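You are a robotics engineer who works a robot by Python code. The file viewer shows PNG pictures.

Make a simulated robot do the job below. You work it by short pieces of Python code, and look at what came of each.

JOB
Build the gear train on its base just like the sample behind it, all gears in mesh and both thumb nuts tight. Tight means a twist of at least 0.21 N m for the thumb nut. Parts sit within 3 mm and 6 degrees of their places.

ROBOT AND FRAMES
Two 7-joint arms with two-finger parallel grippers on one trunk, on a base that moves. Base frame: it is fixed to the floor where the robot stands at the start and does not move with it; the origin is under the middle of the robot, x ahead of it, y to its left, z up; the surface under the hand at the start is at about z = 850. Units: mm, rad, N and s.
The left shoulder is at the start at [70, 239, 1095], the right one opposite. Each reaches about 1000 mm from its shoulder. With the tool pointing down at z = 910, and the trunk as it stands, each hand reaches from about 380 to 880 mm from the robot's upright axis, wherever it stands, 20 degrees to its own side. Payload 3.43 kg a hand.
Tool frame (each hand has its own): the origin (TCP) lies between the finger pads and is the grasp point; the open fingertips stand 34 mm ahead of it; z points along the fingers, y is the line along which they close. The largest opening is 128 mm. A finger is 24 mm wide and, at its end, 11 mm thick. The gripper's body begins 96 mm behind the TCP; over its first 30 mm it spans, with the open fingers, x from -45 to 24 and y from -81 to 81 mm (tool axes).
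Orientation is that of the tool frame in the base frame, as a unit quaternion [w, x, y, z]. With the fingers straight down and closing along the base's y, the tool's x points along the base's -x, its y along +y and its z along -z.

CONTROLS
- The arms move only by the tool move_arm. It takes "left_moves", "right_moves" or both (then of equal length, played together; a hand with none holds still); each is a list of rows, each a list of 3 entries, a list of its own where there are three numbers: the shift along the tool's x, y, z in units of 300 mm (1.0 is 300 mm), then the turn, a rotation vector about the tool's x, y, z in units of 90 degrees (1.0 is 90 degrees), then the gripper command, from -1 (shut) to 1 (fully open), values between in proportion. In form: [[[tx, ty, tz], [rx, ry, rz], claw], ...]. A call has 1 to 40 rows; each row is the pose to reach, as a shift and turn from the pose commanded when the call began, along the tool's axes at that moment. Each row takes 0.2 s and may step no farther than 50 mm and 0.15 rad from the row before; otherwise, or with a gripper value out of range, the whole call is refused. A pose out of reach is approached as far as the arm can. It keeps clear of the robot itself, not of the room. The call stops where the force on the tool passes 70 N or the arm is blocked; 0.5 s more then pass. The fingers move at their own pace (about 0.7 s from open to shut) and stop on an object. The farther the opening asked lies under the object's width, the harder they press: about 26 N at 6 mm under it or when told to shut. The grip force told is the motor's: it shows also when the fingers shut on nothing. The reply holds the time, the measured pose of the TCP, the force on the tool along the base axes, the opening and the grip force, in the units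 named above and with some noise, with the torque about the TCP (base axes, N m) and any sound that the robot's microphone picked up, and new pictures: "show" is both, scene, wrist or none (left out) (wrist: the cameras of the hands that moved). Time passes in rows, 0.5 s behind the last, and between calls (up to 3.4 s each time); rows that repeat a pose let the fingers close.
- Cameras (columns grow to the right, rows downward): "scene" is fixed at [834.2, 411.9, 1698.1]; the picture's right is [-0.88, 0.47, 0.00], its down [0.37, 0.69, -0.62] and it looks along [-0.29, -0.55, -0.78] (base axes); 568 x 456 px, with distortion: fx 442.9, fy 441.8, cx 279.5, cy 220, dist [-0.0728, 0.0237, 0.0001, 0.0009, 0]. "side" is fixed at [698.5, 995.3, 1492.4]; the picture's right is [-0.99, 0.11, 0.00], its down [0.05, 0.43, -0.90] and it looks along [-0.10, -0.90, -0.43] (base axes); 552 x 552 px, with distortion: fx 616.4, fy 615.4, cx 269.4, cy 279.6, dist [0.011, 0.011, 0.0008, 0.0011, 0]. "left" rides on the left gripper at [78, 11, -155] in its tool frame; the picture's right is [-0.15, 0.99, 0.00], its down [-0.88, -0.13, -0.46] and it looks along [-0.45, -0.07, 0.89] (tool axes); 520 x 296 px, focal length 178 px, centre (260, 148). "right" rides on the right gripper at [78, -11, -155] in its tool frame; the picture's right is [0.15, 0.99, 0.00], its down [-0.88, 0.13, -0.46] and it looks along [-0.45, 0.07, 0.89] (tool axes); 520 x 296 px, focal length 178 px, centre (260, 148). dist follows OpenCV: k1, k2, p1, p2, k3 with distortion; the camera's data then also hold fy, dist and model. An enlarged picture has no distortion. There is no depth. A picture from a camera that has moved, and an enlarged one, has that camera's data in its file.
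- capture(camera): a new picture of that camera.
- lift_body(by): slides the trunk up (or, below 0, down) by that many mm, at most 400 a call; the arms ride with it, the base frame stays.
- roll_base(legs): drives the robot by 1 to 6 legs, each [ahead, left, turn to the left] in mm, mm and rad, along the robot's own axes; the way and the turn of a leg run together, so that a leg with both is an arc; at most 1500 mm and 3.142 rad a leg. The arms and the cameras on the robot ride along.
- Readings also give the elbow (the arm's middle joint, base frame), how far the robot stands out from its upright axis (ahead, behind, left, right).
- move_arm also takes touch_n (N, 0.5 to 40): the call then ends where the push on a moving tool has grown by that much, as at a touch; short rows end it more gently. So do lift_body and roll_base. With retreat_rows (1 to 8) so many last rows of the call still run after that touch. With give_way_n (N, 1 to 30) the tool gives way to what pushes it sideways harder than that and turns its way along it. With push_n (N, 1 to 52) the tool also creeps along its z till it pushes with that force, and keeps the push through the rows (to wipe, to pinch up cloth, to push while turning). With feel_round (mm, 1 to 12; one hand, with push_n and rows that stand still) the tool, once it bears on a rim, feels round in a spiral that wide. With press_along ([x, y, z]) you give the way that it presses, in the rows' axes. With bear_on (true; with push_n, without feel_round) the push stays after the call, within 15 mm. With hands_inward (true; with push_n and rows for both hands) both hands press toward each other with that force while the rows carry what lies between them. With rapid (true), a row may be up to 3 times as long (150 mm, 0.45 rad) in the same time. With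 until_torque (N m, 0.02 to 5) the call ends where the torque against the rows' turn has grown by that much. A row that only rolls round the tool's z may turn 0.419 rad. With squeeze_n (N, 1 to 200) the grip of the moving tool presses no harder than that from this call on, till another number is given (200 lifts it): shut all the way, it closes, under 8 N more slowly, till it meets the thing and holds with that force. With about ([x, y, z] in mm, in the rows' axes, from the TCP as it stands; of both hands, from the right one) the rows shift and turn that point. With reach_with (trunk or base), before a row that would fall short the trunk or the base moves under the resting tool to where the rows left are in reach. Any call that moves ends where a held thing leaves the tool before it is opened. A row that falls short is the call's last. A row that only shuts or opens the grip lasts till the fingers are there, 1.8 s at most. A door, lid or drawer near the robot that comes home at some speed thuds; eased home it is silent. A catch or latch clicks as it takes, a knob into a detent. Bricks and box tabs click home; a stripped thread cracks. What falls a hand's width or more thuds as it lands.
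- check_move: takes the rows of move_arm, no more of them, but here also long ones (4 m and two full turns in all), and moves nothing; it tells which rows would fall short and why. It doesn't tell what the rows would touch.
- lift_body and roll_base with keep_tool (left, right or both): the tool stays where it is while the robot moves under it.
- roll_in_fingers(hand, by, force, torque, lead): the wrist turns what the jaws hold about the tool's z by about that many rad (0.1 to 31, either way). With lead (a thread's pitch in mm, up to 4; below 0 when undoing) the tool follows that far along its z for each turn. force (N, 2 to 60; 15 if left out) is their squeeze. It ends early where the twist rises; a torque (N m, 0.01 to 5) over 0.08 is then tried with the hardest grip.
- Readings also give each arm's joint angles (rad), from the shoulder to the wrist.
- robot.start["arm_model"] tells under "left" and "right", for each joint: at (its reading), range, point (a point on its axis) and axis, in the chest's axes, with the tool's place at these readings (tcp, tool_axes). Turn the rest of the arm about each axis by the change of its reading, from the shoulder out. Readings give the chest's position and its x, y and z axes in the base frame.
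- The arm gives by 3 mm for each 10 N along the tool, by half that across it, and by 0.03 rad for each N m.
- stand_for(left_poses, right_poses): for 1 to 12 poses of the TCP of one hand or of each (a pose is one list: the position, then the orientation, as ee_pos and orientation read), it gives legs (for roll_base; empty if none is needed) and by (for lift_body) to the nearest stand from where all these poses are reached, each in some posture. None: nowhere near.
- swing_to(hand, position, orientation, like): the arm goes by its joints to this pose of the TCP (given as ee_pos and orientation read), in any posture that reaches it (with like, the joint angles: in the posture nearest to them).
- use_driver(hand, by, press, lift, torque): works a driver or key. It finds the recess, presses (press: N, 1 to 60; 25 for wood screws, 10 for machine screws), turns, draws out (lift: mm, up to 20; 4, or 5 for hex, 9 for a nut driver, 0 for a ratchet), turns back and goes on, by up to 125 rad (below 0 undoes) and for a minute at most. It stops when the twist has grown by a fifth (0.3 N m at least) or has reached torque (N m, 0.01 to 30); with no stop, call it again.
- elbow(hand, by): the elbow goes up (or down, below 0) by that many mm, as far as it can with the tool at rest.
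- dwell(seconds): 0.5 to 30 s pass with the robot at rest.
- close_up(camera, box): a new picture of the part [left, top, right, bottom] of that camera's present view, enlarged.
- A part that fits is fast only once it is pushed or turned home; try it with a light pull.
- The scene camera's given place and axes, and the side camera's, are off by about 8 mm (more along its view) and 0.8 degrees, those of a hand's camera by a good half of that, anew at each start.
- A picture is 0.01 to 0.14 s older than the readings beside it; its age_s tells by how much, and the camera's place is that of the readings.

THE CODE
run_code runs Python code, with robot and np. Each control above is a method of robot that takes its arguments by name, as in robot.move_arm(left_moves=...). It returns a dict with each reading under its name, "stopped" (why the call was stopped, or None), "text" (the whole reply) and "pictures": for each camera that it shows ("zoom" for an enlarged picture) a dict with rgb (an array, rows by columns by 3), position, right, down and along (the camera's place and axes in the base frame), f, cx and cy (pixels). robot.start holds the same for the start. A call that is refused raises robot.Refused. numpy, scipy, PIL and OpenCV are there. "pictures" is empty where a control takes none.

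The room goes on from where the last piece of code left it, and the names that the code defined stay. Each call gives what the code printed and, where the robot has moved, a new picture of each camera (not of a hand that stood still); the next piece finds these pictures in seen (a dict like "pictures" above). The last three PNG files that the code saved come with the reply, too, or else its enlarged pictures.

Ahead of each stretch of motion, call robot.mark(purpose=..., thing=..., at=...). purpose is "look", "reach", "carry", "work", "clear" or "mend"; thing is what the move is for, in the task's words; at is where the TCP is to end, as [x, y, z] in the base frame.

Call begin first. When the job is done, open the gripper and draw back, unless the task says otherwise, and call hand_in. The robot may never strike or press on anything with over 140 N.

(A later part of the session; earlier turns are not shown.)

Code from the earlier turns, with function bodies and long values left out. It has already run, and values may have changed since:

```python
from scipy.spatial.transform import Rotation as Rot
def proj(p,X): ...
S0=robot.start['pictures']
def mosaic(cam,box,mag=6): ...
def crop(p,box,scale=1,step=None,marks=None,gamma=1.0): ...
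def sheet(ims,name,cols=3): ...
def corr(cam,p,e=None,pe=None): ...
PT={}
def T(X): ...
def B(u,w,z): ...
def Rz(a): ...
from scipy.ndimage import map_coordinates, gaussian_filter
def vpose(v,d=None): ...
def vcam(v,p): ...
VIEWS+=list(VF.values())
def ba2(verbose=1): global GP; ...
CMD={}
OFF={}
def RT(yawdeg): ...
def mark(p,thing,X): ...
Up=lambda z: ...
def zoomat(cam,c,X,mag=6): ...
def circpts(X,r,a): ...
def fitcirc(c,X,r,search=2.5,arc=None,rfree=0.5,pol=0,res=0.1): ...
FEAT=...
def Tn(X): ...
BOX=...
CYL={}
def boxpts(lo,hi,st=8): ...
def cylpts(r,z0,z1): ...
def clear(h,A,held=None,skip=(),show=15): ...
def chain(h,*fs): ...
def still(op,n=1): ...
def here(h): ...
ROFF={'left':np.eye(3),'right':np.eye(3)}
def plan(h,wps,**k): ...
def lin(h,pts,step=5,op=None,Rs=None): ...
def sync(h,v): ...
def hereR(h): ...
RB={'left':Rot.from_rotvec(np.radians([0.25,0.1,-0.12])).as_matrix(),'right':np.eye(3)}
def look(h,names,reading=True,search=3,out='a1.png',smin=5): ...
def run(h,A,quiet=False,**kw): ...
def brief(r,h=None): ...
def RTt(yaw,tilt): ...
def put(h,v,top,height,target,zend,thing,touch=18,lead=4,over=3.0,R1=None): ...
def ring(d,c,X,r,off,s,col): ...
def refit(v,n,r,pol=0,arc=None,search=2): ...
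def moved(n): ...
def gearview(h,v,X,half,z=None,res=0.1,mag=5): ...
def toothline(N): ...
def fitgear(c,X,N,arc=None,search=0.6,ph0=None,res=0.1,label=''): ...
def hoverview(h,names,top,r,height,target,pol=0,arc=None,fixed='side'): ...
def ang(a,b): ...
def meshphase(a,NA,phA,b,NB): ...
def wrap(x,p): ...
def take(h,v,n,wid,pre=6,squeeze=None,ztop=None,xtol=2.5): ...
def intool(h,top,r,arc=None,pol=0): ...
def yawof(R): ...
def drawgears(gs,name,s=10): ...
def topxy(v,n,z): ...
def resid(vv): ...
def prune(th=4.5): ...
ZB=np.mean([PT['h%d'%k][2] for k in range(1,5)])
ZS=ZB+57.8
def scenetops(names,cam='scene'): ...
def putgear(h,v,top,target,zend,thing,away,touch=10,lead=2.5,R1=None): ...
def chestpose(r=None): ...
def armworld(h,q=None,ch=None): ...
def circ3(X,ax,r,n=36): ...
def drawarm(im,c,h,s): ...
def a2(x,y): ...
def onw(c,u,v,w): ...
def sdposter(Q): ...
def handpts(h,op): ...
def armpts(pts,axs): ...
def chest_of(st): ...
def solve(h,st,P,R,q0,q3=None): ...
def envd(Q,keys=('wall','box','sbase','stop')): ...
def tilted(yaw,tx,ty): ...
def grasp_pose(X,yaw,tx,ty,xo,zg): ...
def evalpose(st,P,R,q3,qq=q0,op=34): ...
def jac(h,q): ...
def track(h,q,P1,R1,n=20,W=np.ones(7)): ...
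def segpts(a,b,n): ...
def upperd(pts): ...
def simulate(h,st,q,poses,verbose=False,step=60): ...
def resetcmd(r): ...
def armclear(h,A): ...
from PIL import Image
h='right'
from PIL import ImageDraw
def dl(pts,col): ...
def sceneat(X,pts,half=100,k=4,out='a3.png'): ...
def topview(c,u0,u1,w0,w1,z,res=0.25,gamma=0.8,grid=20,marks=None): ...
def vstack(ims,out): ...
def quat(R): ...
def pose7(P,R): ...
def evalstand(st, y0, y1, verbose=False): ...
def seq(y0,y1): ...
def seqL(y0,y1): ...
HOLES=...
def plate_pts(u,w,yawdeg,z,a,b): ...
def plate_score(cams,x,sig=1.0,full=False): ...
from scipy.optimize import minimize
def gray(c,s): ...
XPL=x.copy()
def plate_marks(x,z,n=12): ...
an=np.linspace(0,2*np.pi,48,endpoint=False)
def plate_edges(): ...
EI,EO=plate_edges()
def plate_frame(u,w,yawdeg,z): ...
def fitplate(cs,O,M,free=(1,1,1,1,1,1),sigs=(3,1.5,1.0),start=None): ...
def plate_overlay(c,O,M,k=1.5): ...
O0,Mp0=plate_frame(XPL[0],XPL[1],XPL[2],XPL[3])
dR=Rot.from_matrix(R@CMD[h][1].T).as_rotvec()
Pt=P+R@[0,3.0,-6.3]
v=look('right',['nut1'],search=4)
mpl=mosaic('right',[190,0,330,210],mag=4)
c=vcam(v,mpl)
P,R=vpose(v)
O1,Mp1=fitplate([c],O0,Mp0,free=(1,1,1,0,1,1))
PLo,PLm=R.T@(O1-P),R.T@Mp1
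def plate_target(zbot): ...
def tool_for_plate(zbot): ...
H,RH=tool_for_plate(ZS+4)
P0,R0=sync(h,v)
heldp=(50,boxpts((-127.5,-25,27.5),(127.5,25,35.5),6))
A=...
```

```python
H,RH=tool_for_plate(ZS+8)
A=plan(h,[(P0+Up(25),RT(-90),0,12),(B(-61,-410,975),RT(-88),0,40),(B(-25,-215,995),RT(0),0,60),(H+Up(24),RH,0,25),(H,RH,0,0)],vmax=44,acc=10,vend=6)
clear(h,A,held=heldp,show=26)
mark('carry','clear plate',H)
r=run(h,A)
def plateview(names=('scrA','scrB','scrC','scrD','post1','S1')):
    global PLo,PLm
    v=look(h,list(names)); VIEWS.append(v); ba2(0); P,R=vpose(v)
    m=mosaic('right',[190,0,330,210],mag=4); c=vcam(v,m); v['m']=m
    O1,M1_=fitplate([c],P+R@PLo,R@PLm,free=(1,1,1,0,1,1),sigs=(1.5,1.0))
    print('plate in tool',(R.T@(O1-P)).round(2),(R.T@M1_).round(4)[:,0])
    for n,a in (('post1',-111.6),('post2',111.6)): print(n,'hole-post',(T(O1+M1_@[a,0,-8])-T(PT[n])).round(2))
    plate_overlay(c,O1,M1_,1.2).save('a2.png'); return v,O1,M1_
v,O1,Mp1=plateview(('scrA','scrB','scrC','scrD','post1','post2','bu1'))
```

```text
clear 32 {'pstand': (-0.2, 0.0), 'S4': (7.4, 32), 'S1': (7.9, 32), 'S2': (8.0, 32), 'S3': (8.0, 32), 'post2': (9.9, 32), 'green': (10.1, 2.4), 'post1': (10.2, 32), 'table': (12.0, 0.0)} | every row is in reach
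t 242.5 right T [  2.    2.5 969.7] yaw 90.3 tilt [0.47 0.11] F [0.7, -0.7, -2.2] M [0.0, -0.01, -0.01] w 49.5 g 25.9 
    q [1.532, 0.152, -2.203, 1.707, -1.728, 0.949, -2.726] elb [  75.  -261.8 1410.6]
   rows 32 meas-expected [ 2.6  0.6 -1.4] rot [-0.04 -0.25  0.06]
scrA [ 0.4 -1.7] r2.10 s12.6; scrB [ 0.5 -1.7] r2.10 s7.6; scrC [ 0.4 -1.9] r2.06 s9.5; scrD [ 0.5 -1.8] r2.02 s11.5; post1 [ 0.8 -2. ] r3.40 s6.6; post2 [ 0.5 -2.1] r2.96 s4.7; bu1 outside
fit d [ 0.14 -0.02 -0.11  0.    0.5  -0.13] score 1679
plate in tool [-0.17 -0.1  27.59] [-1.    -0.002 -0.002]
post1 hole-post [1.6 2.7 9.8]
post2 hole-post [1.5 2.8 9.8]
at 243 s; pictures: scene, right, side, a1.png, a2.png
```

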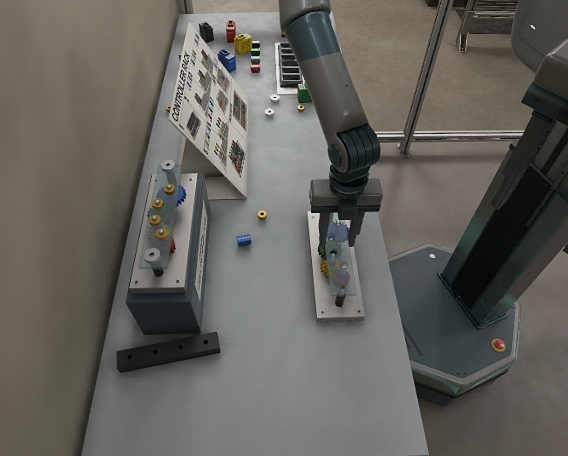

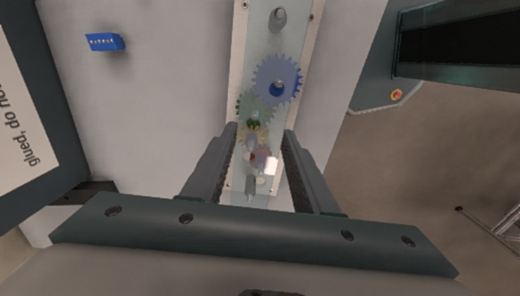

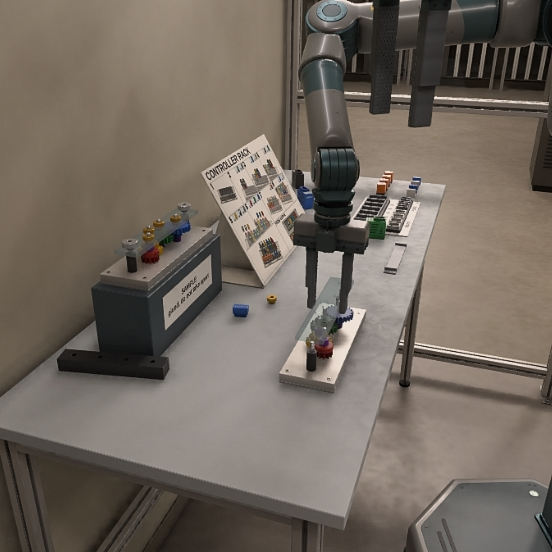

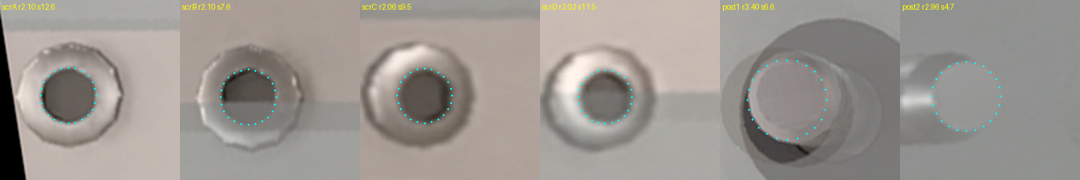

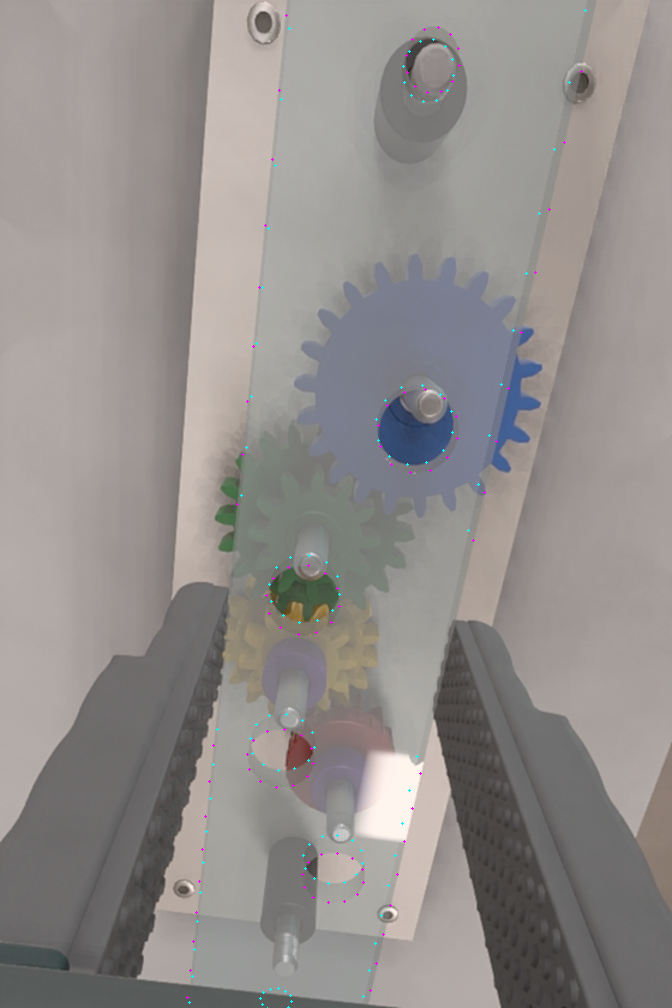

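```python
v['obs'].pop('post1',None); ba2(0); P,R=sync(h,v)
PLo=R.T@(O1-P)*0.5+PLo*0.5
Ot,Mt=plate_target(925.5+2.0)
d=Ot-(P+R@PLo); print(T(P+d)-T(P))
mark('carry','clear plate',P+d)
r=run(h,lin(h,[P+np.r_[d[:2],-3],P+d],step=[3,3]),touch_n=6)
v,O1,Mp1=plateview(('scrA','scrB','scrC','scrD'))
```

```text
pose [  1.6   3.  970.9] OFF [3.8 1.7 1.7] ROFF [-0.03 -0.13  0.02]
[-1.6 -2.5 -7.9]
t 243.7 right T [  0.1  -1.6 963.6] yaw 90.3 tilt [0.47 0.11] F [-0.6, 1.4, -0.8] M [-0.01, 0.03, 0.01] w 49.5 g 25.7 
    q [1.52, 0.154, -2.211, 1.709, -1.747, 0.942, -2.716] elb [  77.3 -264.3 1405. ]
   rows 4 meas-expected [-0.8 -2.   0.6] rot [-0.04 -0.25  0.06]
scrA [ 0.  -1.4] r2.10 s13.1; scrB [-0.3 -1.4] r2.10 s7.1; scrC [-0.1 -0.4] r2.10 s9.4; scrD [-0.4 -0.4] r2.06 s10.9
fit d [-0.11  0.04  0.12  0.    0.39 -0.02] score 1697
plate in tool [-0.15 -0.07 27.4 ] [-1.    -0.001 -0.002]
post1 hole-post [-0.3 -1.8  2.1]
post2 hole-post [-0.5 -1.7  2.3]
at 244 s; pictures: scene, right, side, a1.png, a2.png
```

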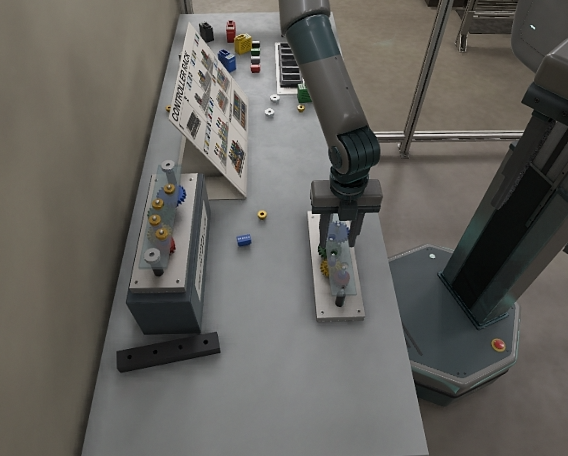

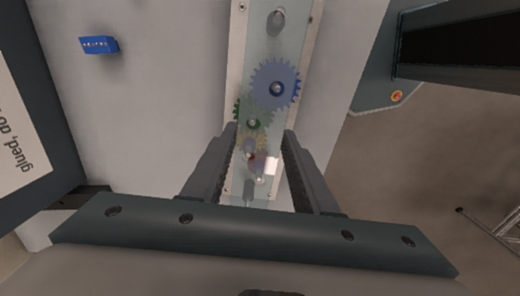

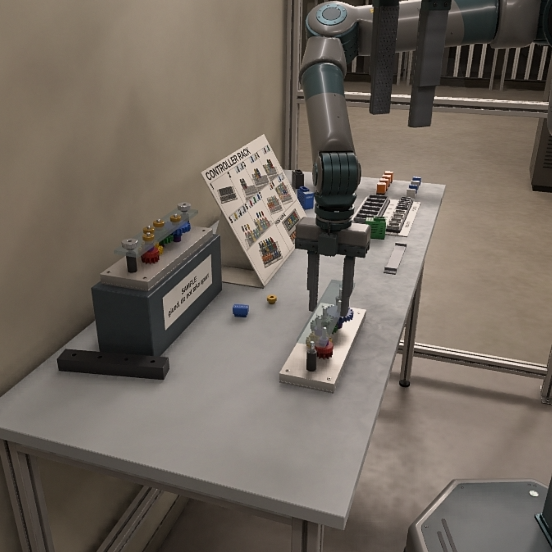

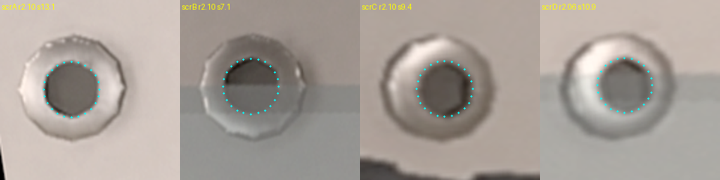

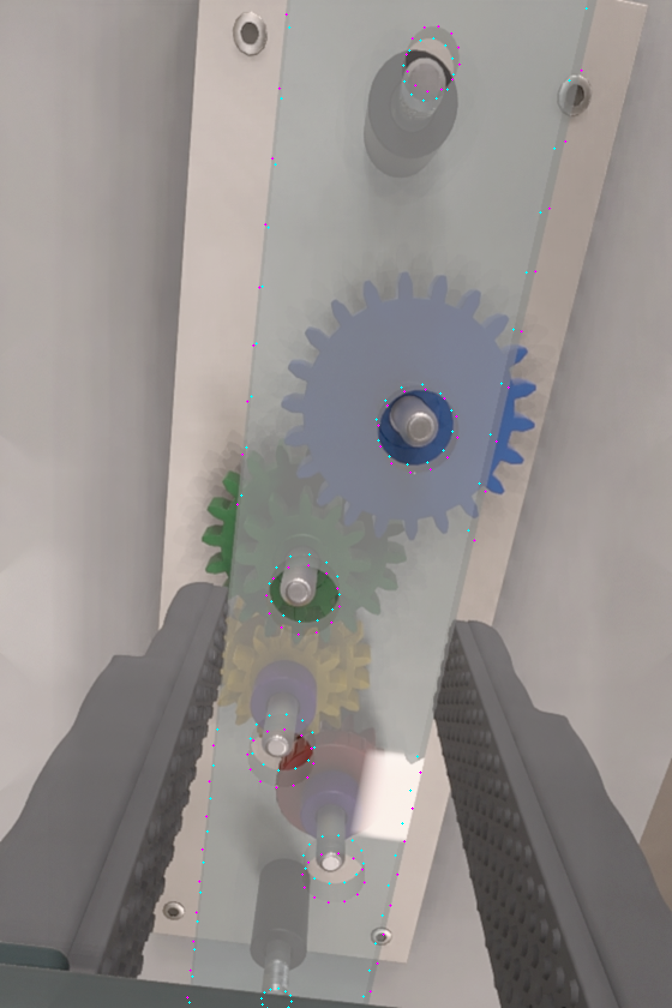

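```python
P,R=sync(h,v)
dd=B(0.3,1.15,0)-B(0,0,0); E=P+dd; E[2]=ZB+36+8+PLo[2]; print(T(P),T(E))
mark('carry','clear plate',E)
r=run(h,lin(h,[P+dd-Up(0.3),P+dd-Up(6),E-Up(1.5)],step=[1.5,2,4]),touch_n=8)
print('above seat',r['right_ee_pos'][2]-E[2])
v,O1,Mp1=plateview(('scrA','scrB','scrC','scrD'))
```

```text
pose [ -0.5  -1.2 963.1] OFF [2.6 0.4 1.8] ROFF [-0.06 -0.2   0.04]
[ -0.5  -1.2 963.1] [ -0.2  -0.1 941.3]
t 246.0 right T [ -0.7   1.  942.4] yaw 90.3 tilt [0.47 0.11] F [0.0, 0.4, 1.5] M [-0.06, 0.01, -0.05] w 49.5 g 26.5 
    q [1.482, 0.141, -2.22, 1.663, -1.765, 0.927, -2.728] elb [  71.5 -259.6 1384.8]
   rows 9 meas-expected [-0.   1.2  2.6] rot [-0.04 -0.25  0.06]
above seat 1.054803667080364
scrA outside; scrB [-0.3 -0.5] r2.10 s9.2; scrC [-0.4 -0.1] r2.10 s9.0; scrD [-0.6 -0.2] r2.02 s12.7
fit d [-0.07  0.06  0.28  0.    2.61 -0.24] score 1627
plate in tool [-0.18 -0.1  27.24] [-1.    -0.002 -0.011]
post1 hole-post [  0.4   0.7 -19.8]
post2 hole-post [  0.3   0.7 -17.9]
at 246 s; pictures: scene, right, side, a1.png, a2.png
```

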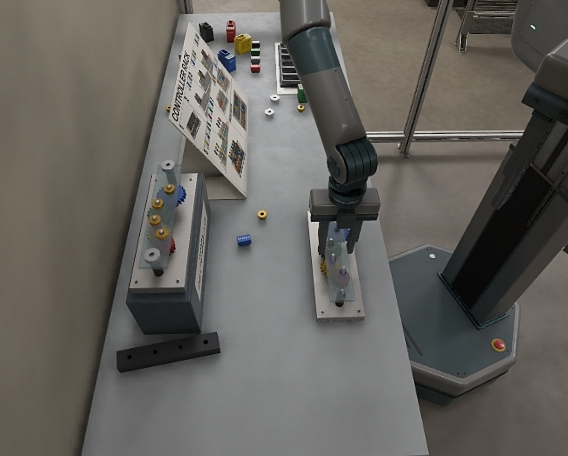

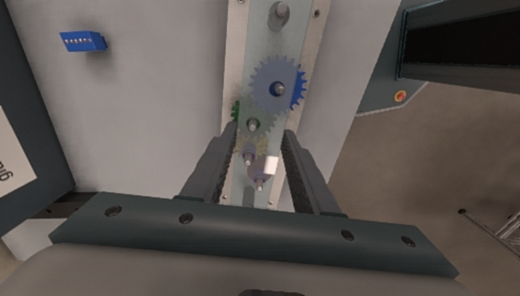

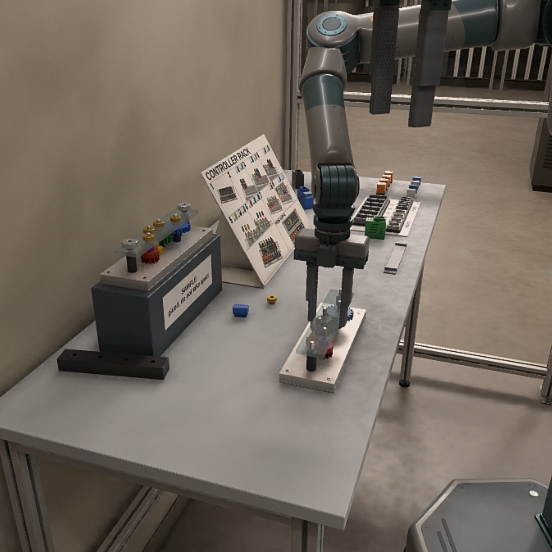

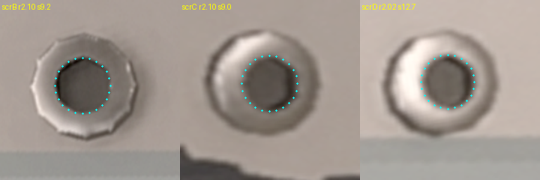

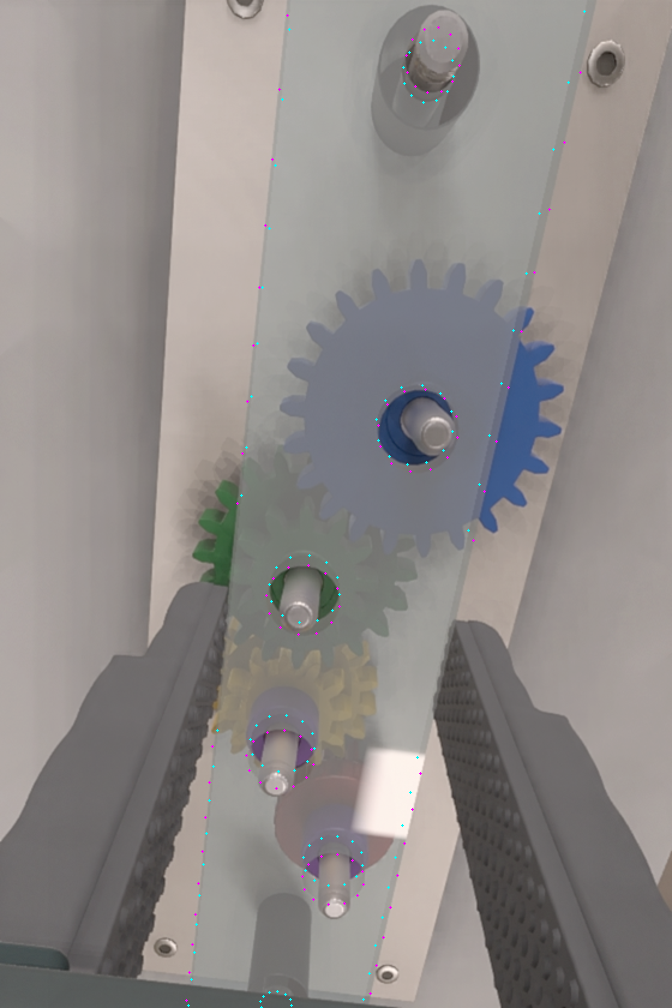

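```python
cs_=corr('side',S0['side']); ims=[]
for n in ('post2','post1'):
    zs=zoomat('side',cs_,PT[n]-Up(15)); cz=corr('side',zs); u,w_=proj(cz,PT[n]-Up(15))[0]
    O,M=plate_target(ZB+36); pts=np.vstack([np.array([[a,b,z] for a in(-127.5,127.5) for b in(-25,25) for z in(0,-8)])@M.T+O,PT[n]])
    ims.append(crop(zs,[u-130,w_-110,u+130,w_+110],3,20,marks=proj(cz,pts),gamma=0.7))
sheet(ims,'a1.png',2)
```

```text
at 246 s; pictures: a1.png
```

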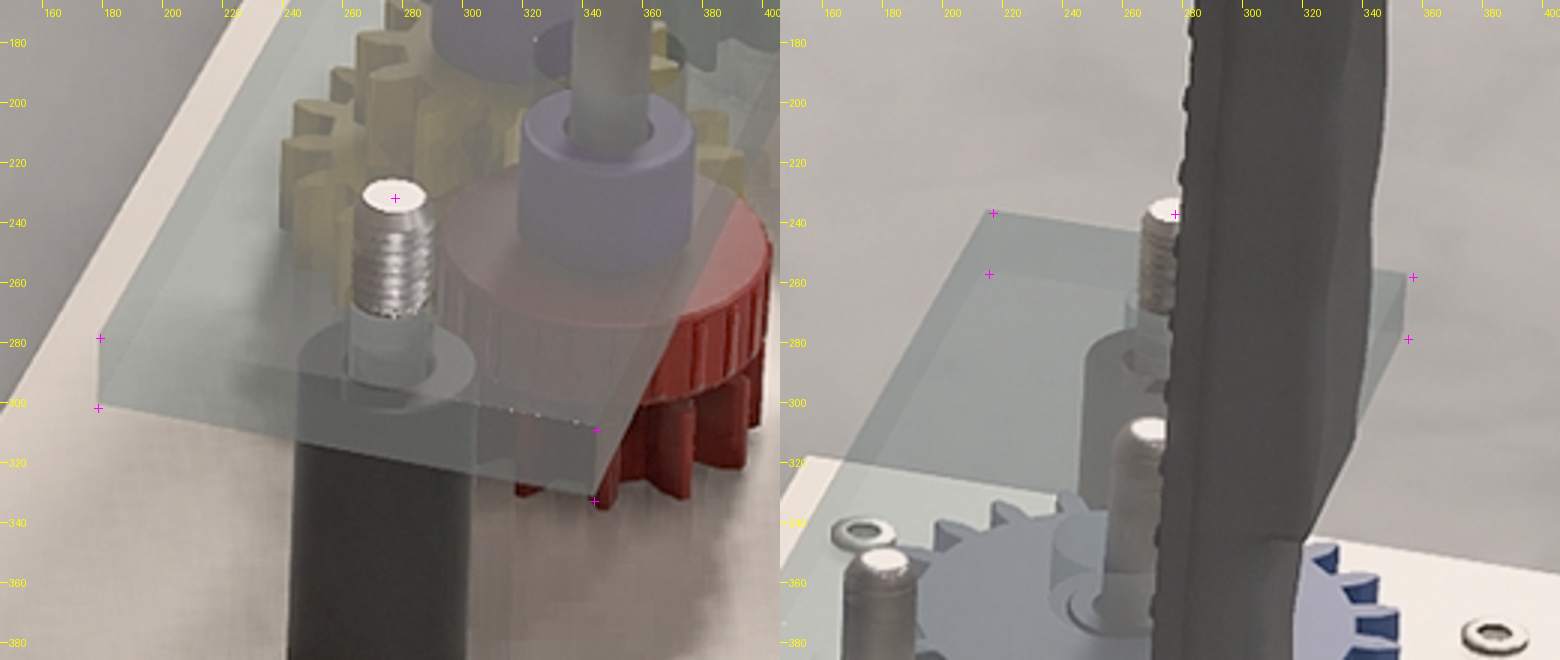

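```python
ims=[]
def ring(X,r,n=16): return circpts(X,r,np.linspace(0,6.283,n,endpoint=False))
for n,prof in (('bu1',[(0,11),(-8,11),(-15,7.7)]),('nut1',[(0,14),(-10,14),(-14.5,8)])):
    zs=zoomat('side',cs_,PT[n]); cz=corr('side',zs); u,w_=proj(cz,PT[n]-Up(7))[0]
    pts=np.vstack([ring(PT[n]+Up(z_),r_) for z_,r_ in prof])
    ims.append(crop(zs,[u-50,w_-45,u+50,w_+45],6,20,marks=proj(cz,pts),gamma=0.7))
sheet(ims,'a1.png',2)
zs=zoomat('side',cs_,PT['Ss4']); cz=corr('side',zs); u,w_=proj(cz,PT['Ss4']-Up(7))[0]
pts=np.vstack([ring(PT['Ss4']-Up(5.8),11),ring(PT['Ss4']-Up(13.8),11),PT['Ss4'],PT['Sn2'],ring(PT['Sn2'],14)])
crop(zs,[u-200,w_-150,u+200,w_+150],3,20,marks=proj(cz,pts),gamma=0.7).save('a2.png')
```

```text
at 246 s; pictures: a1.png, a2.png
```

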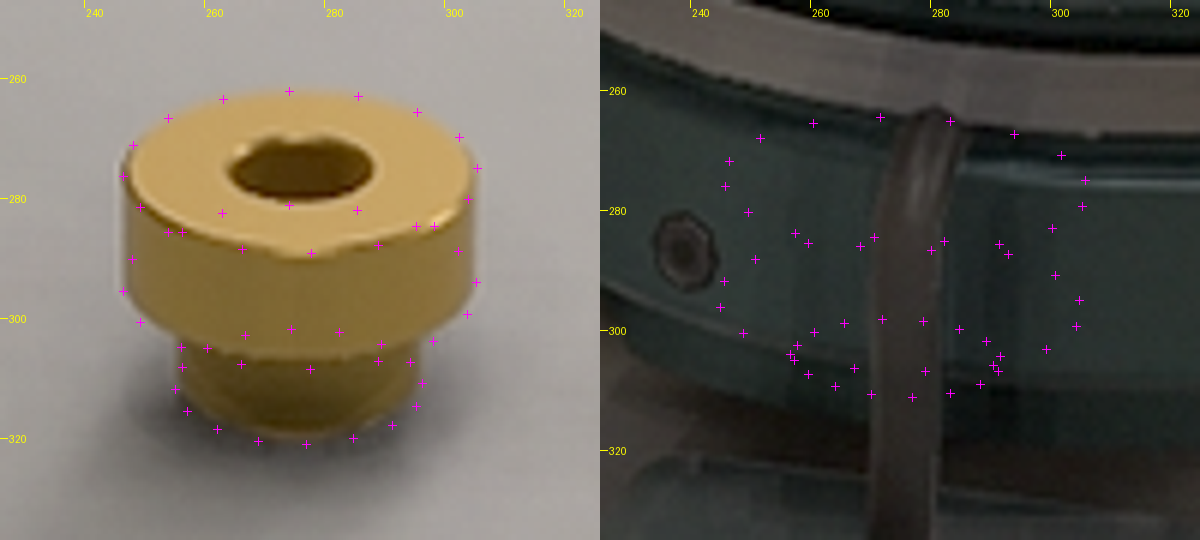

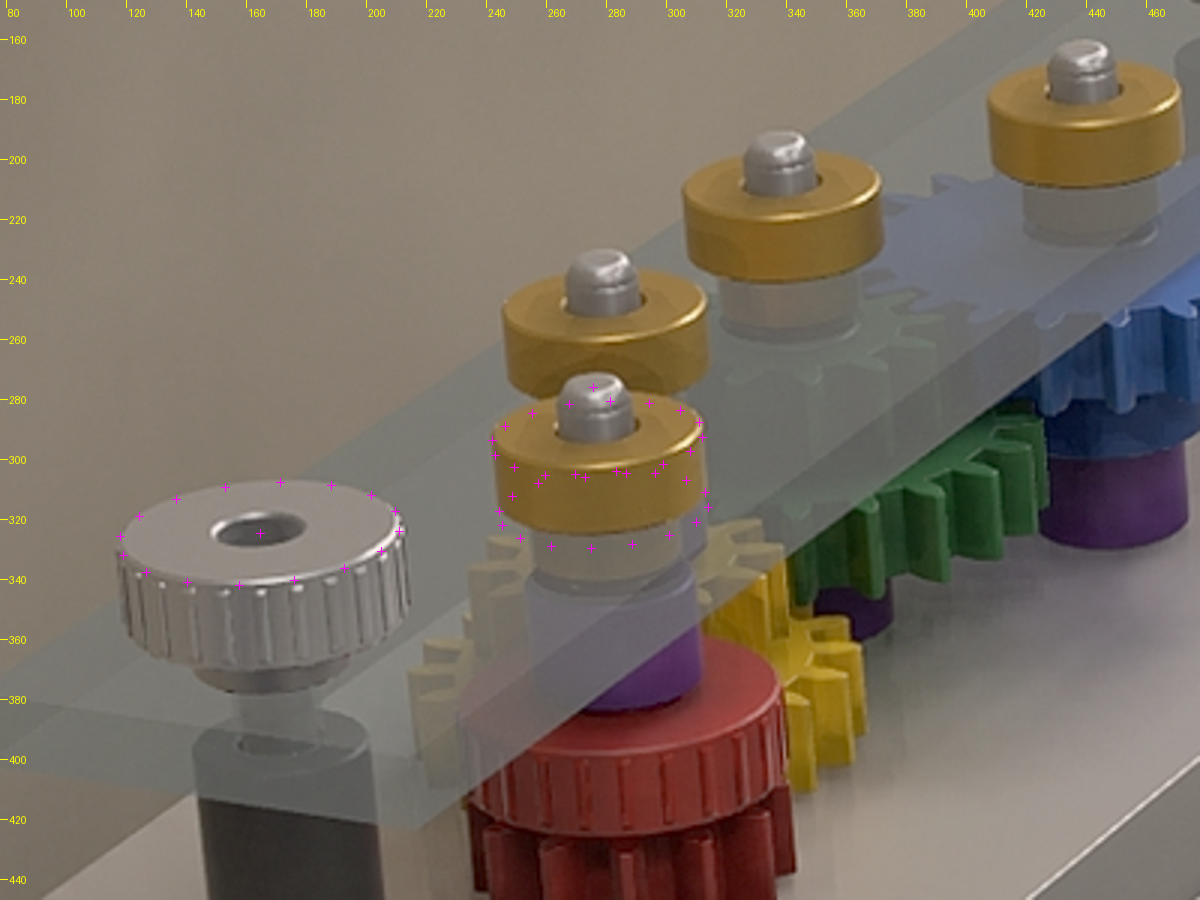

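```python
P,R=sync(h,v)
mark('clear','clear plate',P)
r=run(h,chain(h,lambda:lin(h,[P-Up(0.8)],2),lambda:still(60))); ROFF[h]=RB[h]
for n in ('S1','S2','S3','S4'): moved(n)
scenetops(['S1','S2','S3','S4'])
v,O1,Mp1=plateview(('scrB','scrC','scrD','post1'))
ims=[]
for n in ('S1','S2','S3','S4'):
    X=np.array([*PT['h'+n[1]][:2],ZS]); z=zoomat(h,vcam(v,v['p0']),X); Y,rr,s,im=fitcirc(vcam(v,z),X,2.55,3,rfree=0.3); PT[n]=Y; ims.append(im)
    a,b,_=HOLES['h'+n[1]]; PT['H'+n[1]]=O1+Mp1@[a,b,0]
    print(n,'tip',T(Y),'scene',T(PT[n+'sc']),'plate hole',T(PT['H'+n[1]]),round(rr,2),round(s,1))
sheet(ims,'a1.png',4)
```

```text
pose [ -0.    0.4 941.9] OFF [3.4 1.2 3.9] ROFF [-0.14 -0.21  0.04]
t 246.6 right T [  1.7  -1.  939.1] yaw 90.3 tilt [ 0.29 -0.18] F [-0.9, 0.0, 0.0] M [0.01, 0.02, 0.03] w 59.6 g 0.0 
    q [1.478, 0.141, -2.222, 1.66, -1.765, 0.925, -2.731] elb [  70.5 -254.9 1384.4]
   rows 2 meas-expected [ 0.9 -2.  -2. ] rot [-0.22  0.04  0.06]
S1 [ 1.7 -1.4] 2.06 3.3
S2 [ 0.9 -0.7] 2.74 10.3
S3 [0.7 0. ] 2.82 9.8
S4 [ 0.  -0.4] 2.58 8.7
scrB [ 0.4 -0.9] r2.10 s8.9; scrC [ 0.2 -0.8] r2.06 s9.2; scrD [ 0.2 -0.8] r2.02 s12.6; post1 [-0.1 -2.9] r3.32 s4.8
fit d [ 0.74 -0.62  2.17  0.    0.41 -0.14] score 1574
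plate in tool [-0.99  0.57 25.35] [-1.    -0.002 -0.002]
post1 hole-post [  0.5   0.6 -19. ]
post2 hole-post [  0.4   0.7 -19.4]
S1 tip [-10.8 -53.5 927.6] scene [ -7.4 -53.9 927.6] plate hole [ -8.5 -51.8 914.3] 2.37 6.6
S2 tip [  9.8 -14.5 927.6] scene [  9.7 -14.5 927.6] plate hole [  9.3 -13.2 914.3] 2.41 7.8
S3 tip [  9.5  26.5 927.6] scene [  9.4  26.3 927.6] plate hole [  9.2  26.9 914.3] 2.21 8.2
S4 tip [ -9.   59.2 927.6] scene [ -9.   59.  927.6] plate hole [ -8.6  59.9 914.3] 2.17 9.7
at 247 s; pictures: scene, right, side, a2.png, a1.png
```

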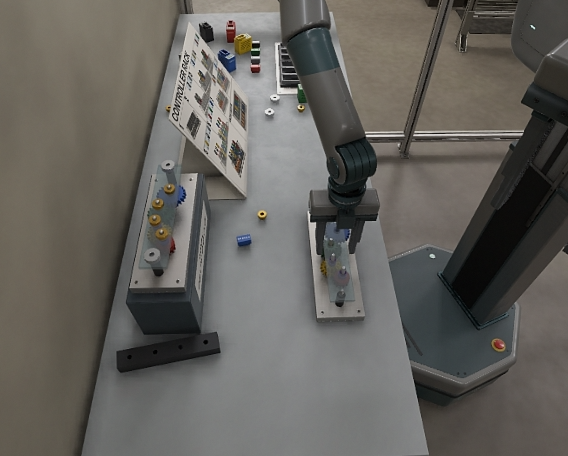

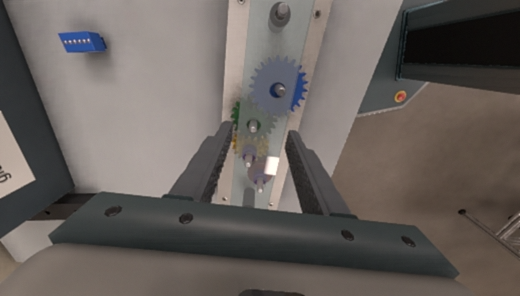

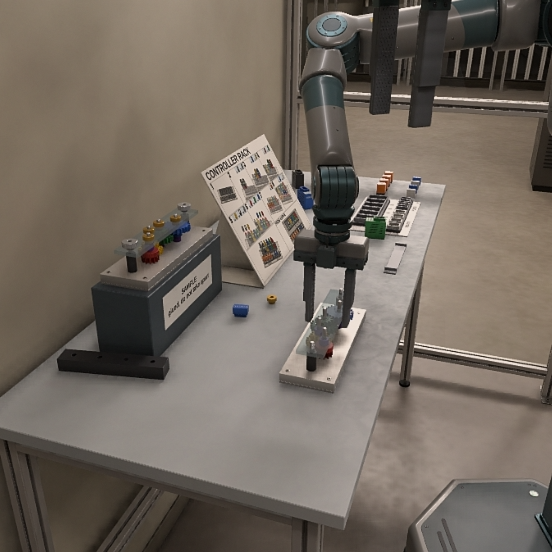

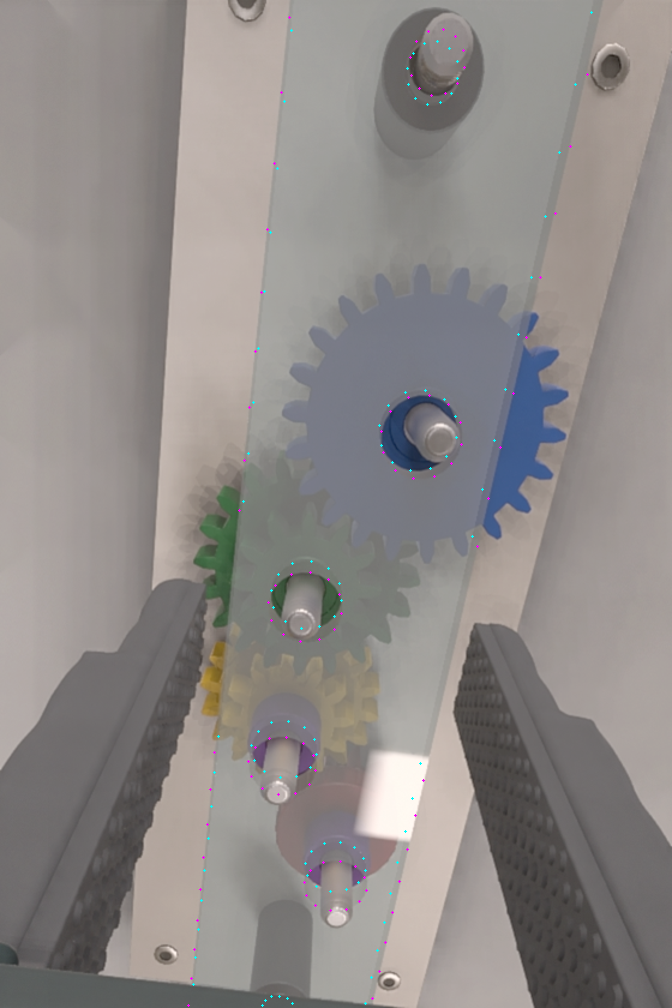

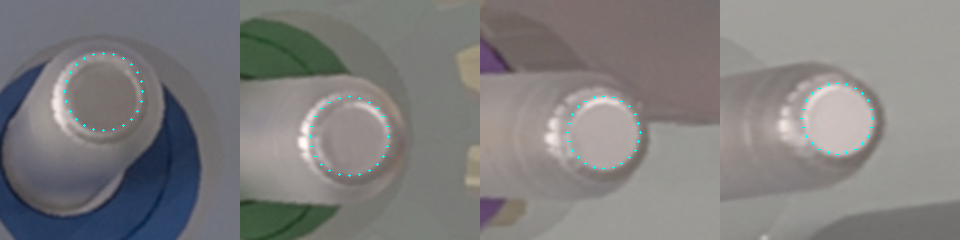

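```python
Oc,Mc=O1.copy(),Mp1.copy(); BOX['plate']=((-25,-127.5,906),(25.5,128.5,914))
print({k:T(PT[k]).tolist() for k in('h1','post1','post2','bu1','bu2','nut1','nut2','bu3')})
P0,R0=sync(h,v)
Pg=PT['bu1']+Up(27); Rg=RT(5)
A=plan(h,[(P0+Up(42),RT(90),56,18),(B(130,-112,975),RT(15),38,45),(Pg+Up(18),Rg,38,10),(Pg,Rg,38,0)],vmax=46,acc=16,vend=7)
clear(h,A,skip=('bu1',),show=15); armclear(h,A)
mark('reach','brass bushing',Pg)
r=run(h,A)
FEAT['bu1']=(4.5,0)
v=look(h,['bu1','scrA','scrB','post1','SB','SD'],search=5)
```

```text
{'h1': [-9.1, -52.5, 869.8], 'post1': [0.3, -111.6, 925.3], 'post2': [-0.2, 111.5, 925.7], 'bu1': [161.6, -141.2, 864.9], 'bu2': [40.0, -562.2, 864.9], 'nut1': [137.2, -544.0, 864.2], 'nut2': [119.3, -615.1, 864.3], 'bu3': [447.1, -574.4, 865.1]}
pose [  0.9  -0.3 939.7] OFF [4.  0.2 2.4] ROFF [-0.15 -0.02  0.05]
clear 17 {'plate': (3.6, 0.7), 'G': (5.0, 0.0), 'table': (8.0, 17), 'Gb': (12.9, 0.0), 'Bl': (14.7, 0.0), 'Y': (14.8, 0.0)} | every row is in reach
arm: forearm 121@16 upper 217@16 joint margin 0.27@0 [ 1.38  0.45 -2.18  1.39 -1.64  0.86 -1.83] [  86. -387. 1348.]
t 250.5 right T [ 162.3 -140.6  891.7] yaw 5.0 tilt [-0.38 -0.34] F [-0.5, -0.2, 0.7] M [-0.01, 0.03, 0.02] w 38.6 g 0.0 
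    q [1.386, 0.435, -2.194, 1.386, -1.632, 0.857, -1.833] elb [  81.  -385.6 1352.1]
   rows 17 meas-expected [ 0.9  0.2 -0.2] rot [-0.3   0.47  0.02]
bu1 [0.4 0.1] r4.64 s6.6; scrA outside; scrB outside; post1 outside; SB outside; SD outside
at 250 s; pictures: scene, right, side, a1.png
```

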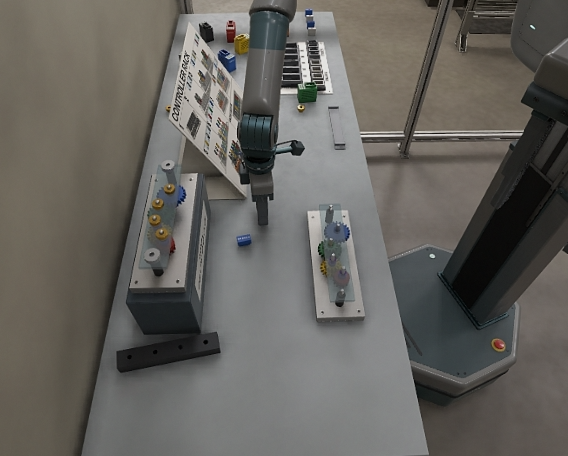

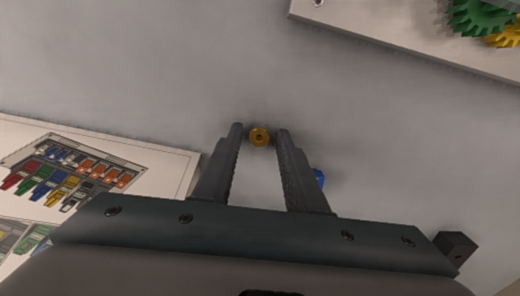

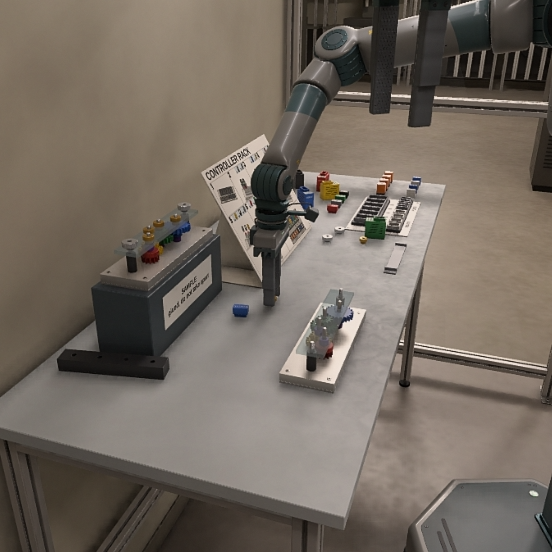

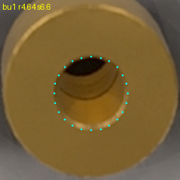

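```python
top=take(h,v,'bu1',22,ztop=27)
scenetops(['S1','S2','S3','S4'])
for n in ('S1','S2','S3','S4'): print(n,T(PT[n]),T(PT[n+'sc']))
Rp=RT(-70); H=PT['S4']+Up(15+6)-Rp@top
P0=here(h); R0=hereR(h)
held=(22,cylpts(11,top[2],top[2]+15))
A=plan(h,[(P0+Up(35),R0,0,15),(B(110,-75,990),RT(-20),0,50),(H+Up(26),Rp,0,22),(H,Rp,0,0)],vmax=46,acc=14,vend=5)
clear(h,A,held=held,show=15); armclear(h,A)
mark('carry','brass bushing',H)
r=run(h,A)
v,top2=hoverview(h,['scrA','scrB','scrC','scrD','post2'],top,10.6,15,'S4',arc=[(-60,60),(120,240)] if False else None)
```

```text
pose [ 161.6 -140.8  892. ] OFF [4.1 0.5 2.5] ROFF [-0.18  0.47  0.02]
top in tool [-0.252 -0.3   27.104]
t 251.2 right T [ 162.2 -140.9  891.6] yaw 5.0 tilt [-0.2  0.3] F [0.4, 0.4, -0.6] M [-0.03, 0.01, -0.04] w 20.8 g 26.0 
    q [1.384, 0.44, -2.192, 1.389, -1.634, 0.848, -1.834] elb [  79.8 -387.1 1354.2]
   rows 1 meas-expected [ 0.5 -0.4 -0.4] rot [0.21 0.03 0.02]
S1 [-1.4 -1.4] 2.82 10.1
S2 [ 1.  -0.6] 2.78 10.6
S3 [0.7 0. ] 2.82 10.5
S4 [-0.1  0. ] 2.82 10.0
S1 [-10.8 -53.5 927.6] [-10.5 -53.9 927.6]
S2 [  9.8 -14.5 927.6] [  9.8 -14.5 927.6]
S3 [  9.5  26.5 927.6] [  9.5  26.2 927.6]
S4 [ -9.   59.2 927.6] [ -9.   59.3 927.6]
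clear 17 {'table': (3.0, 0.0), 'S4': (11.2, 17.0)} | every row is in reach
arm: forearm 124@0 upper 220@0 joint margin 0.37@0 [ 1.46  0.07 -2.08  1.57 -1.69  1.06  0.01] [  63. -224. 1381.]
t 254.9 right T [ -9.8  59.3 974.5] yaw -69.9 tilt [-0.15 -0.06] F [0.3, 0.7, -0.2] M [-0.01, -0.03, -0.03] w 20.8 g 26.1 
    q [1.464, 0.07, -2.082, 1.576, -1.696, 1.056, 0.012] elb [  58.5 -230.5 1381. ]
   rows 17 meas-expected [-0.7  0.3 -1.2] rot [0.01 0.16 0.07]
scrA [ 1.2 -2.9] r2.34 s1.4; scrB [-0.9  0.8] r1.94 s13.5; scrC [-0.8  0. ] r2.06 s12.7; scrD [-0.6  0. ] r2.06 s12.6; post2 [-0.7  0.1] r3.00 s10.1
in hand [-0.01  0.04 27.1 ] r 10.9 s 6.1
bottom-target [-0.7 -0.9  5.6]
at 255 s; pictures: scene, right, side, a1.png, a2.png
```

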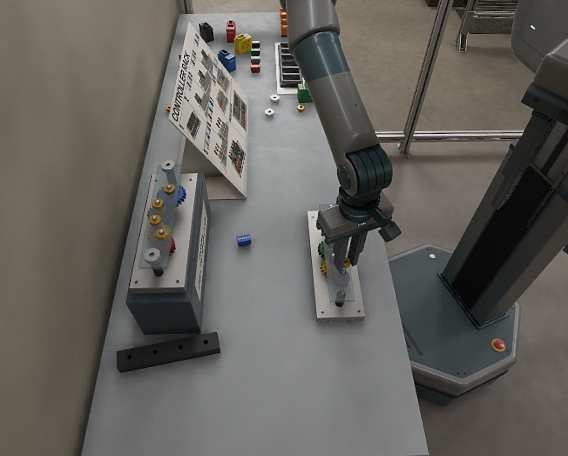

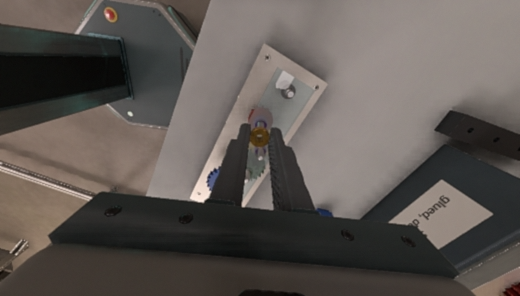

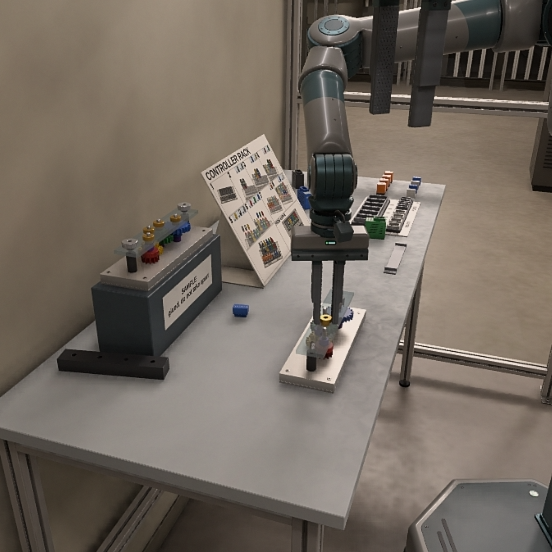

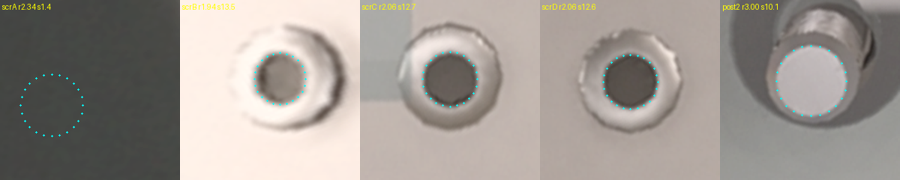

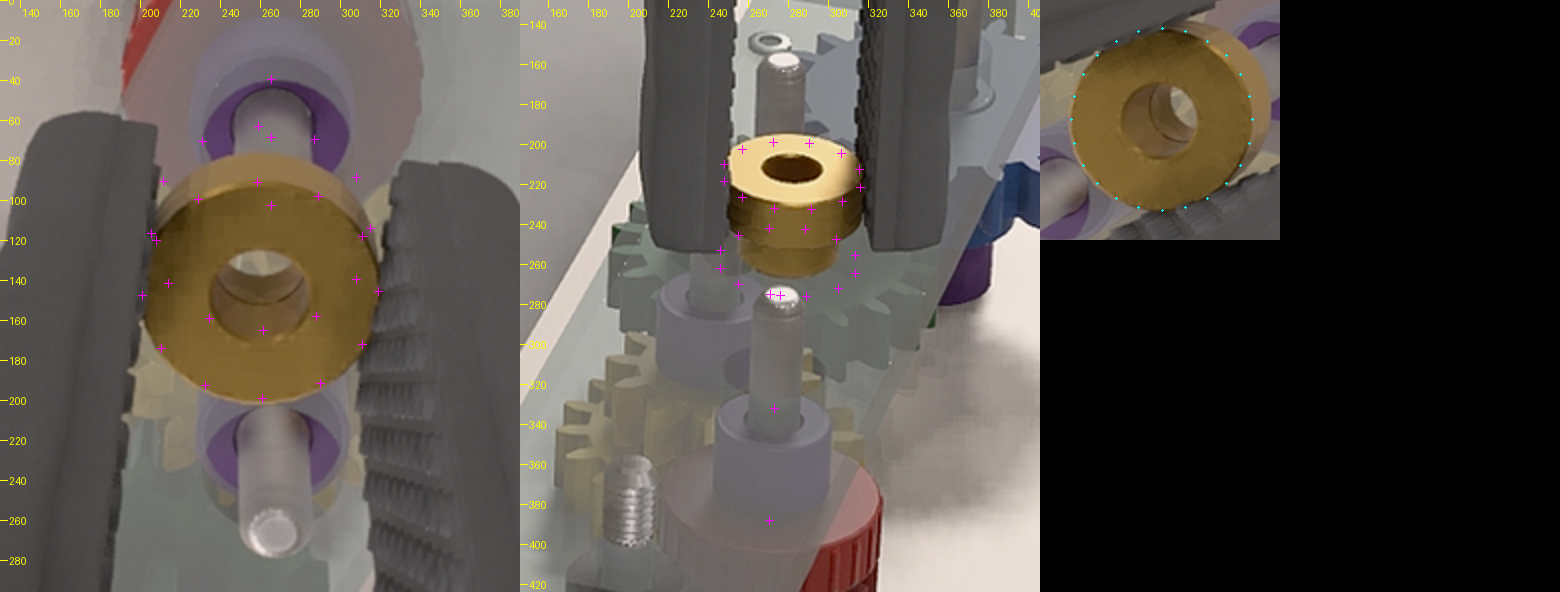

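```python
def soft(e,k=0.8):
    e=np.r_[e[:2],0]; n=np.linalg.norm(e); return e*max(n-k,0.35*n)/max(n,1e-6)
def putbush(h,v,top,tip,hole,thing='brass bushing',touch=16,over=3.0):
    P,R=sync(h,v); bot=P+R@top-Up(15); d1=soft(PT[tip]-bot); d2=soft(PT[hole]-bot)
    zt=PT[tip][2]-bot[2]; zh=PT[hole][2]-bot[2]; E=P+d2+Up(zh-7.5)
    mark('carry',thing,E)
    r=run(h,lin(h,[P+d1+Up(zt+2),P+d1+Up(zt-4),P+d2+Up(zh+2),E-Up(over)],step=[3,3,4,3]),touch_n=touch)
    print('above its seat by',round(r[h+'_ee_pos'][2]-E[2],1), [l for l in r['text'].split('\n') if 'sound' in l or 'click' in l or 'heard' in l]); return E
def bushview(n,names=('scrA','scrB','scrC','scrD','post2')):
    zs=zoomat('side',corr('side',S0['side']),PT[n]); cz=corr('side',zs); u,w_=proj(cz,PT[n]+Up(7))[0]
    pts=np.vstack([ring(PT[n]+Up(7.5),11),ring(PT[n],11)])
    crop(zs,[u-130,w_-110,u+130,w_+110],3,20,marks=proj(cz,pts),gamma=0.7).save('a3.png')
E=putbush(h,v,top2,'S4','H4'); bushview('H4')
```

```text
pose [ -9.7  58.3 975.3] OFF [ 3.1 -0.2  2.1] ROFF [0.02 0.17 0.11]
t 257.4 right T [ -8.   59.  949.5] yaw -69.8 tilt [0.04 0.11] F [0.5, 0.4, 8.3] M [-0.09, -0.05, 0.0] w 20.7 g 26.2 
    q [1.417, 0.058, -2.098, 1.525, -1.726, 1.031, -0.002] elb [  54.7 -224.6 1365.1]
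   rows 11 meas-expected [ 0.8 -0.7  3.6] rot [ 0.08 -0.08  0.23]
above its seat by 0.6 []
at 257 s; pictures: scene, right, side, a3.png
```

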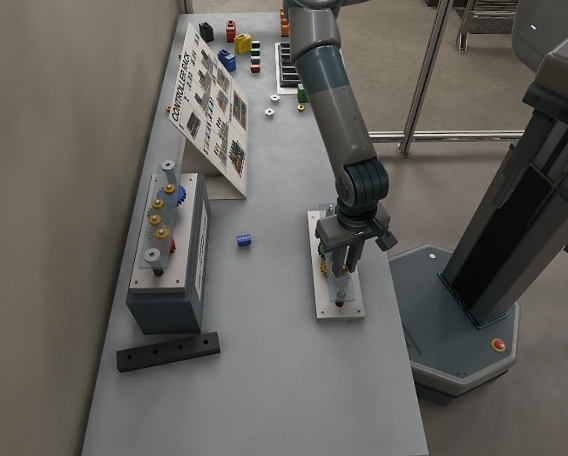

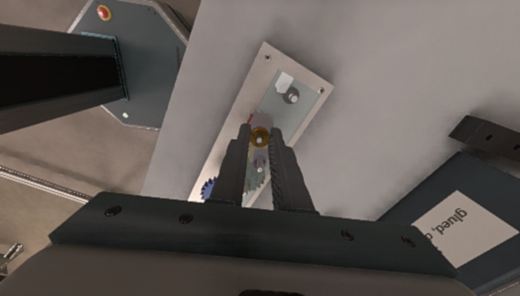

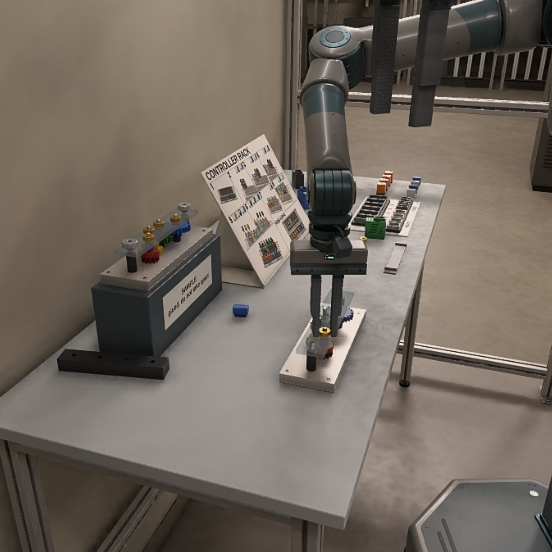

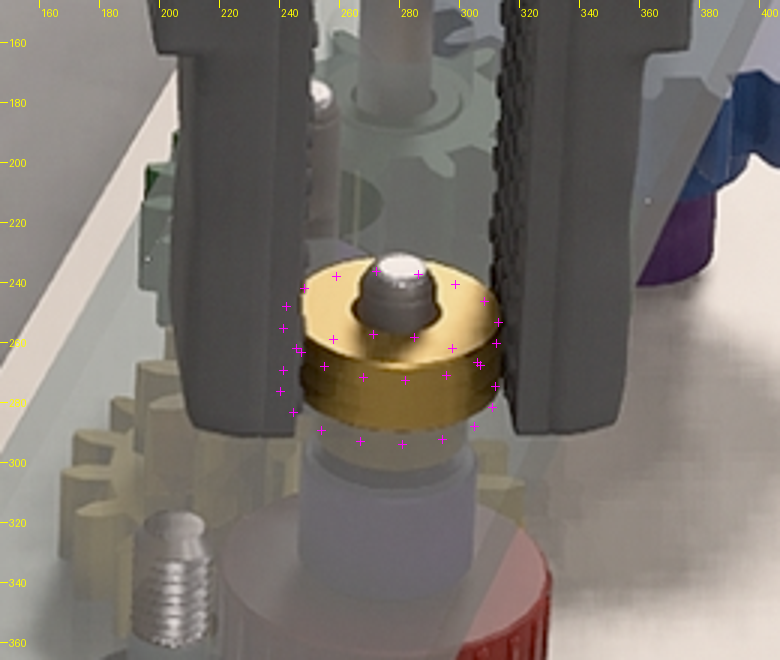

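```python
PT['B4']=PT['H4']+Up(8); CYL['B4']=11; CYL.pop('S4',None)
cg=corr('scene',S0['scene']); zg=corr('scene',zoomat('scene',cg,B(20,-600,880))); zg2=corr('side',zoomat('side',corr('side',S0['side']),B(20,-600,880)))
lo,hi=BOX['green']; pts=np.array([B(a,b,c_) for a in(lo[0],hi[0]) for b in(lo[1],hi[1]) for c_ in(lo[2],hi[2])]+[PT['bu2']])
sheet([crop(z_,[0,0,z_['rgb'].shape[1],z_['rgb'].shape[0]],1.4,40,marks=proj(z_,pts),gamma=0.7) for z_ in(zg,zg2)],'a1.png',2)
```

```text
at 257 s; pictures: a1.png
```

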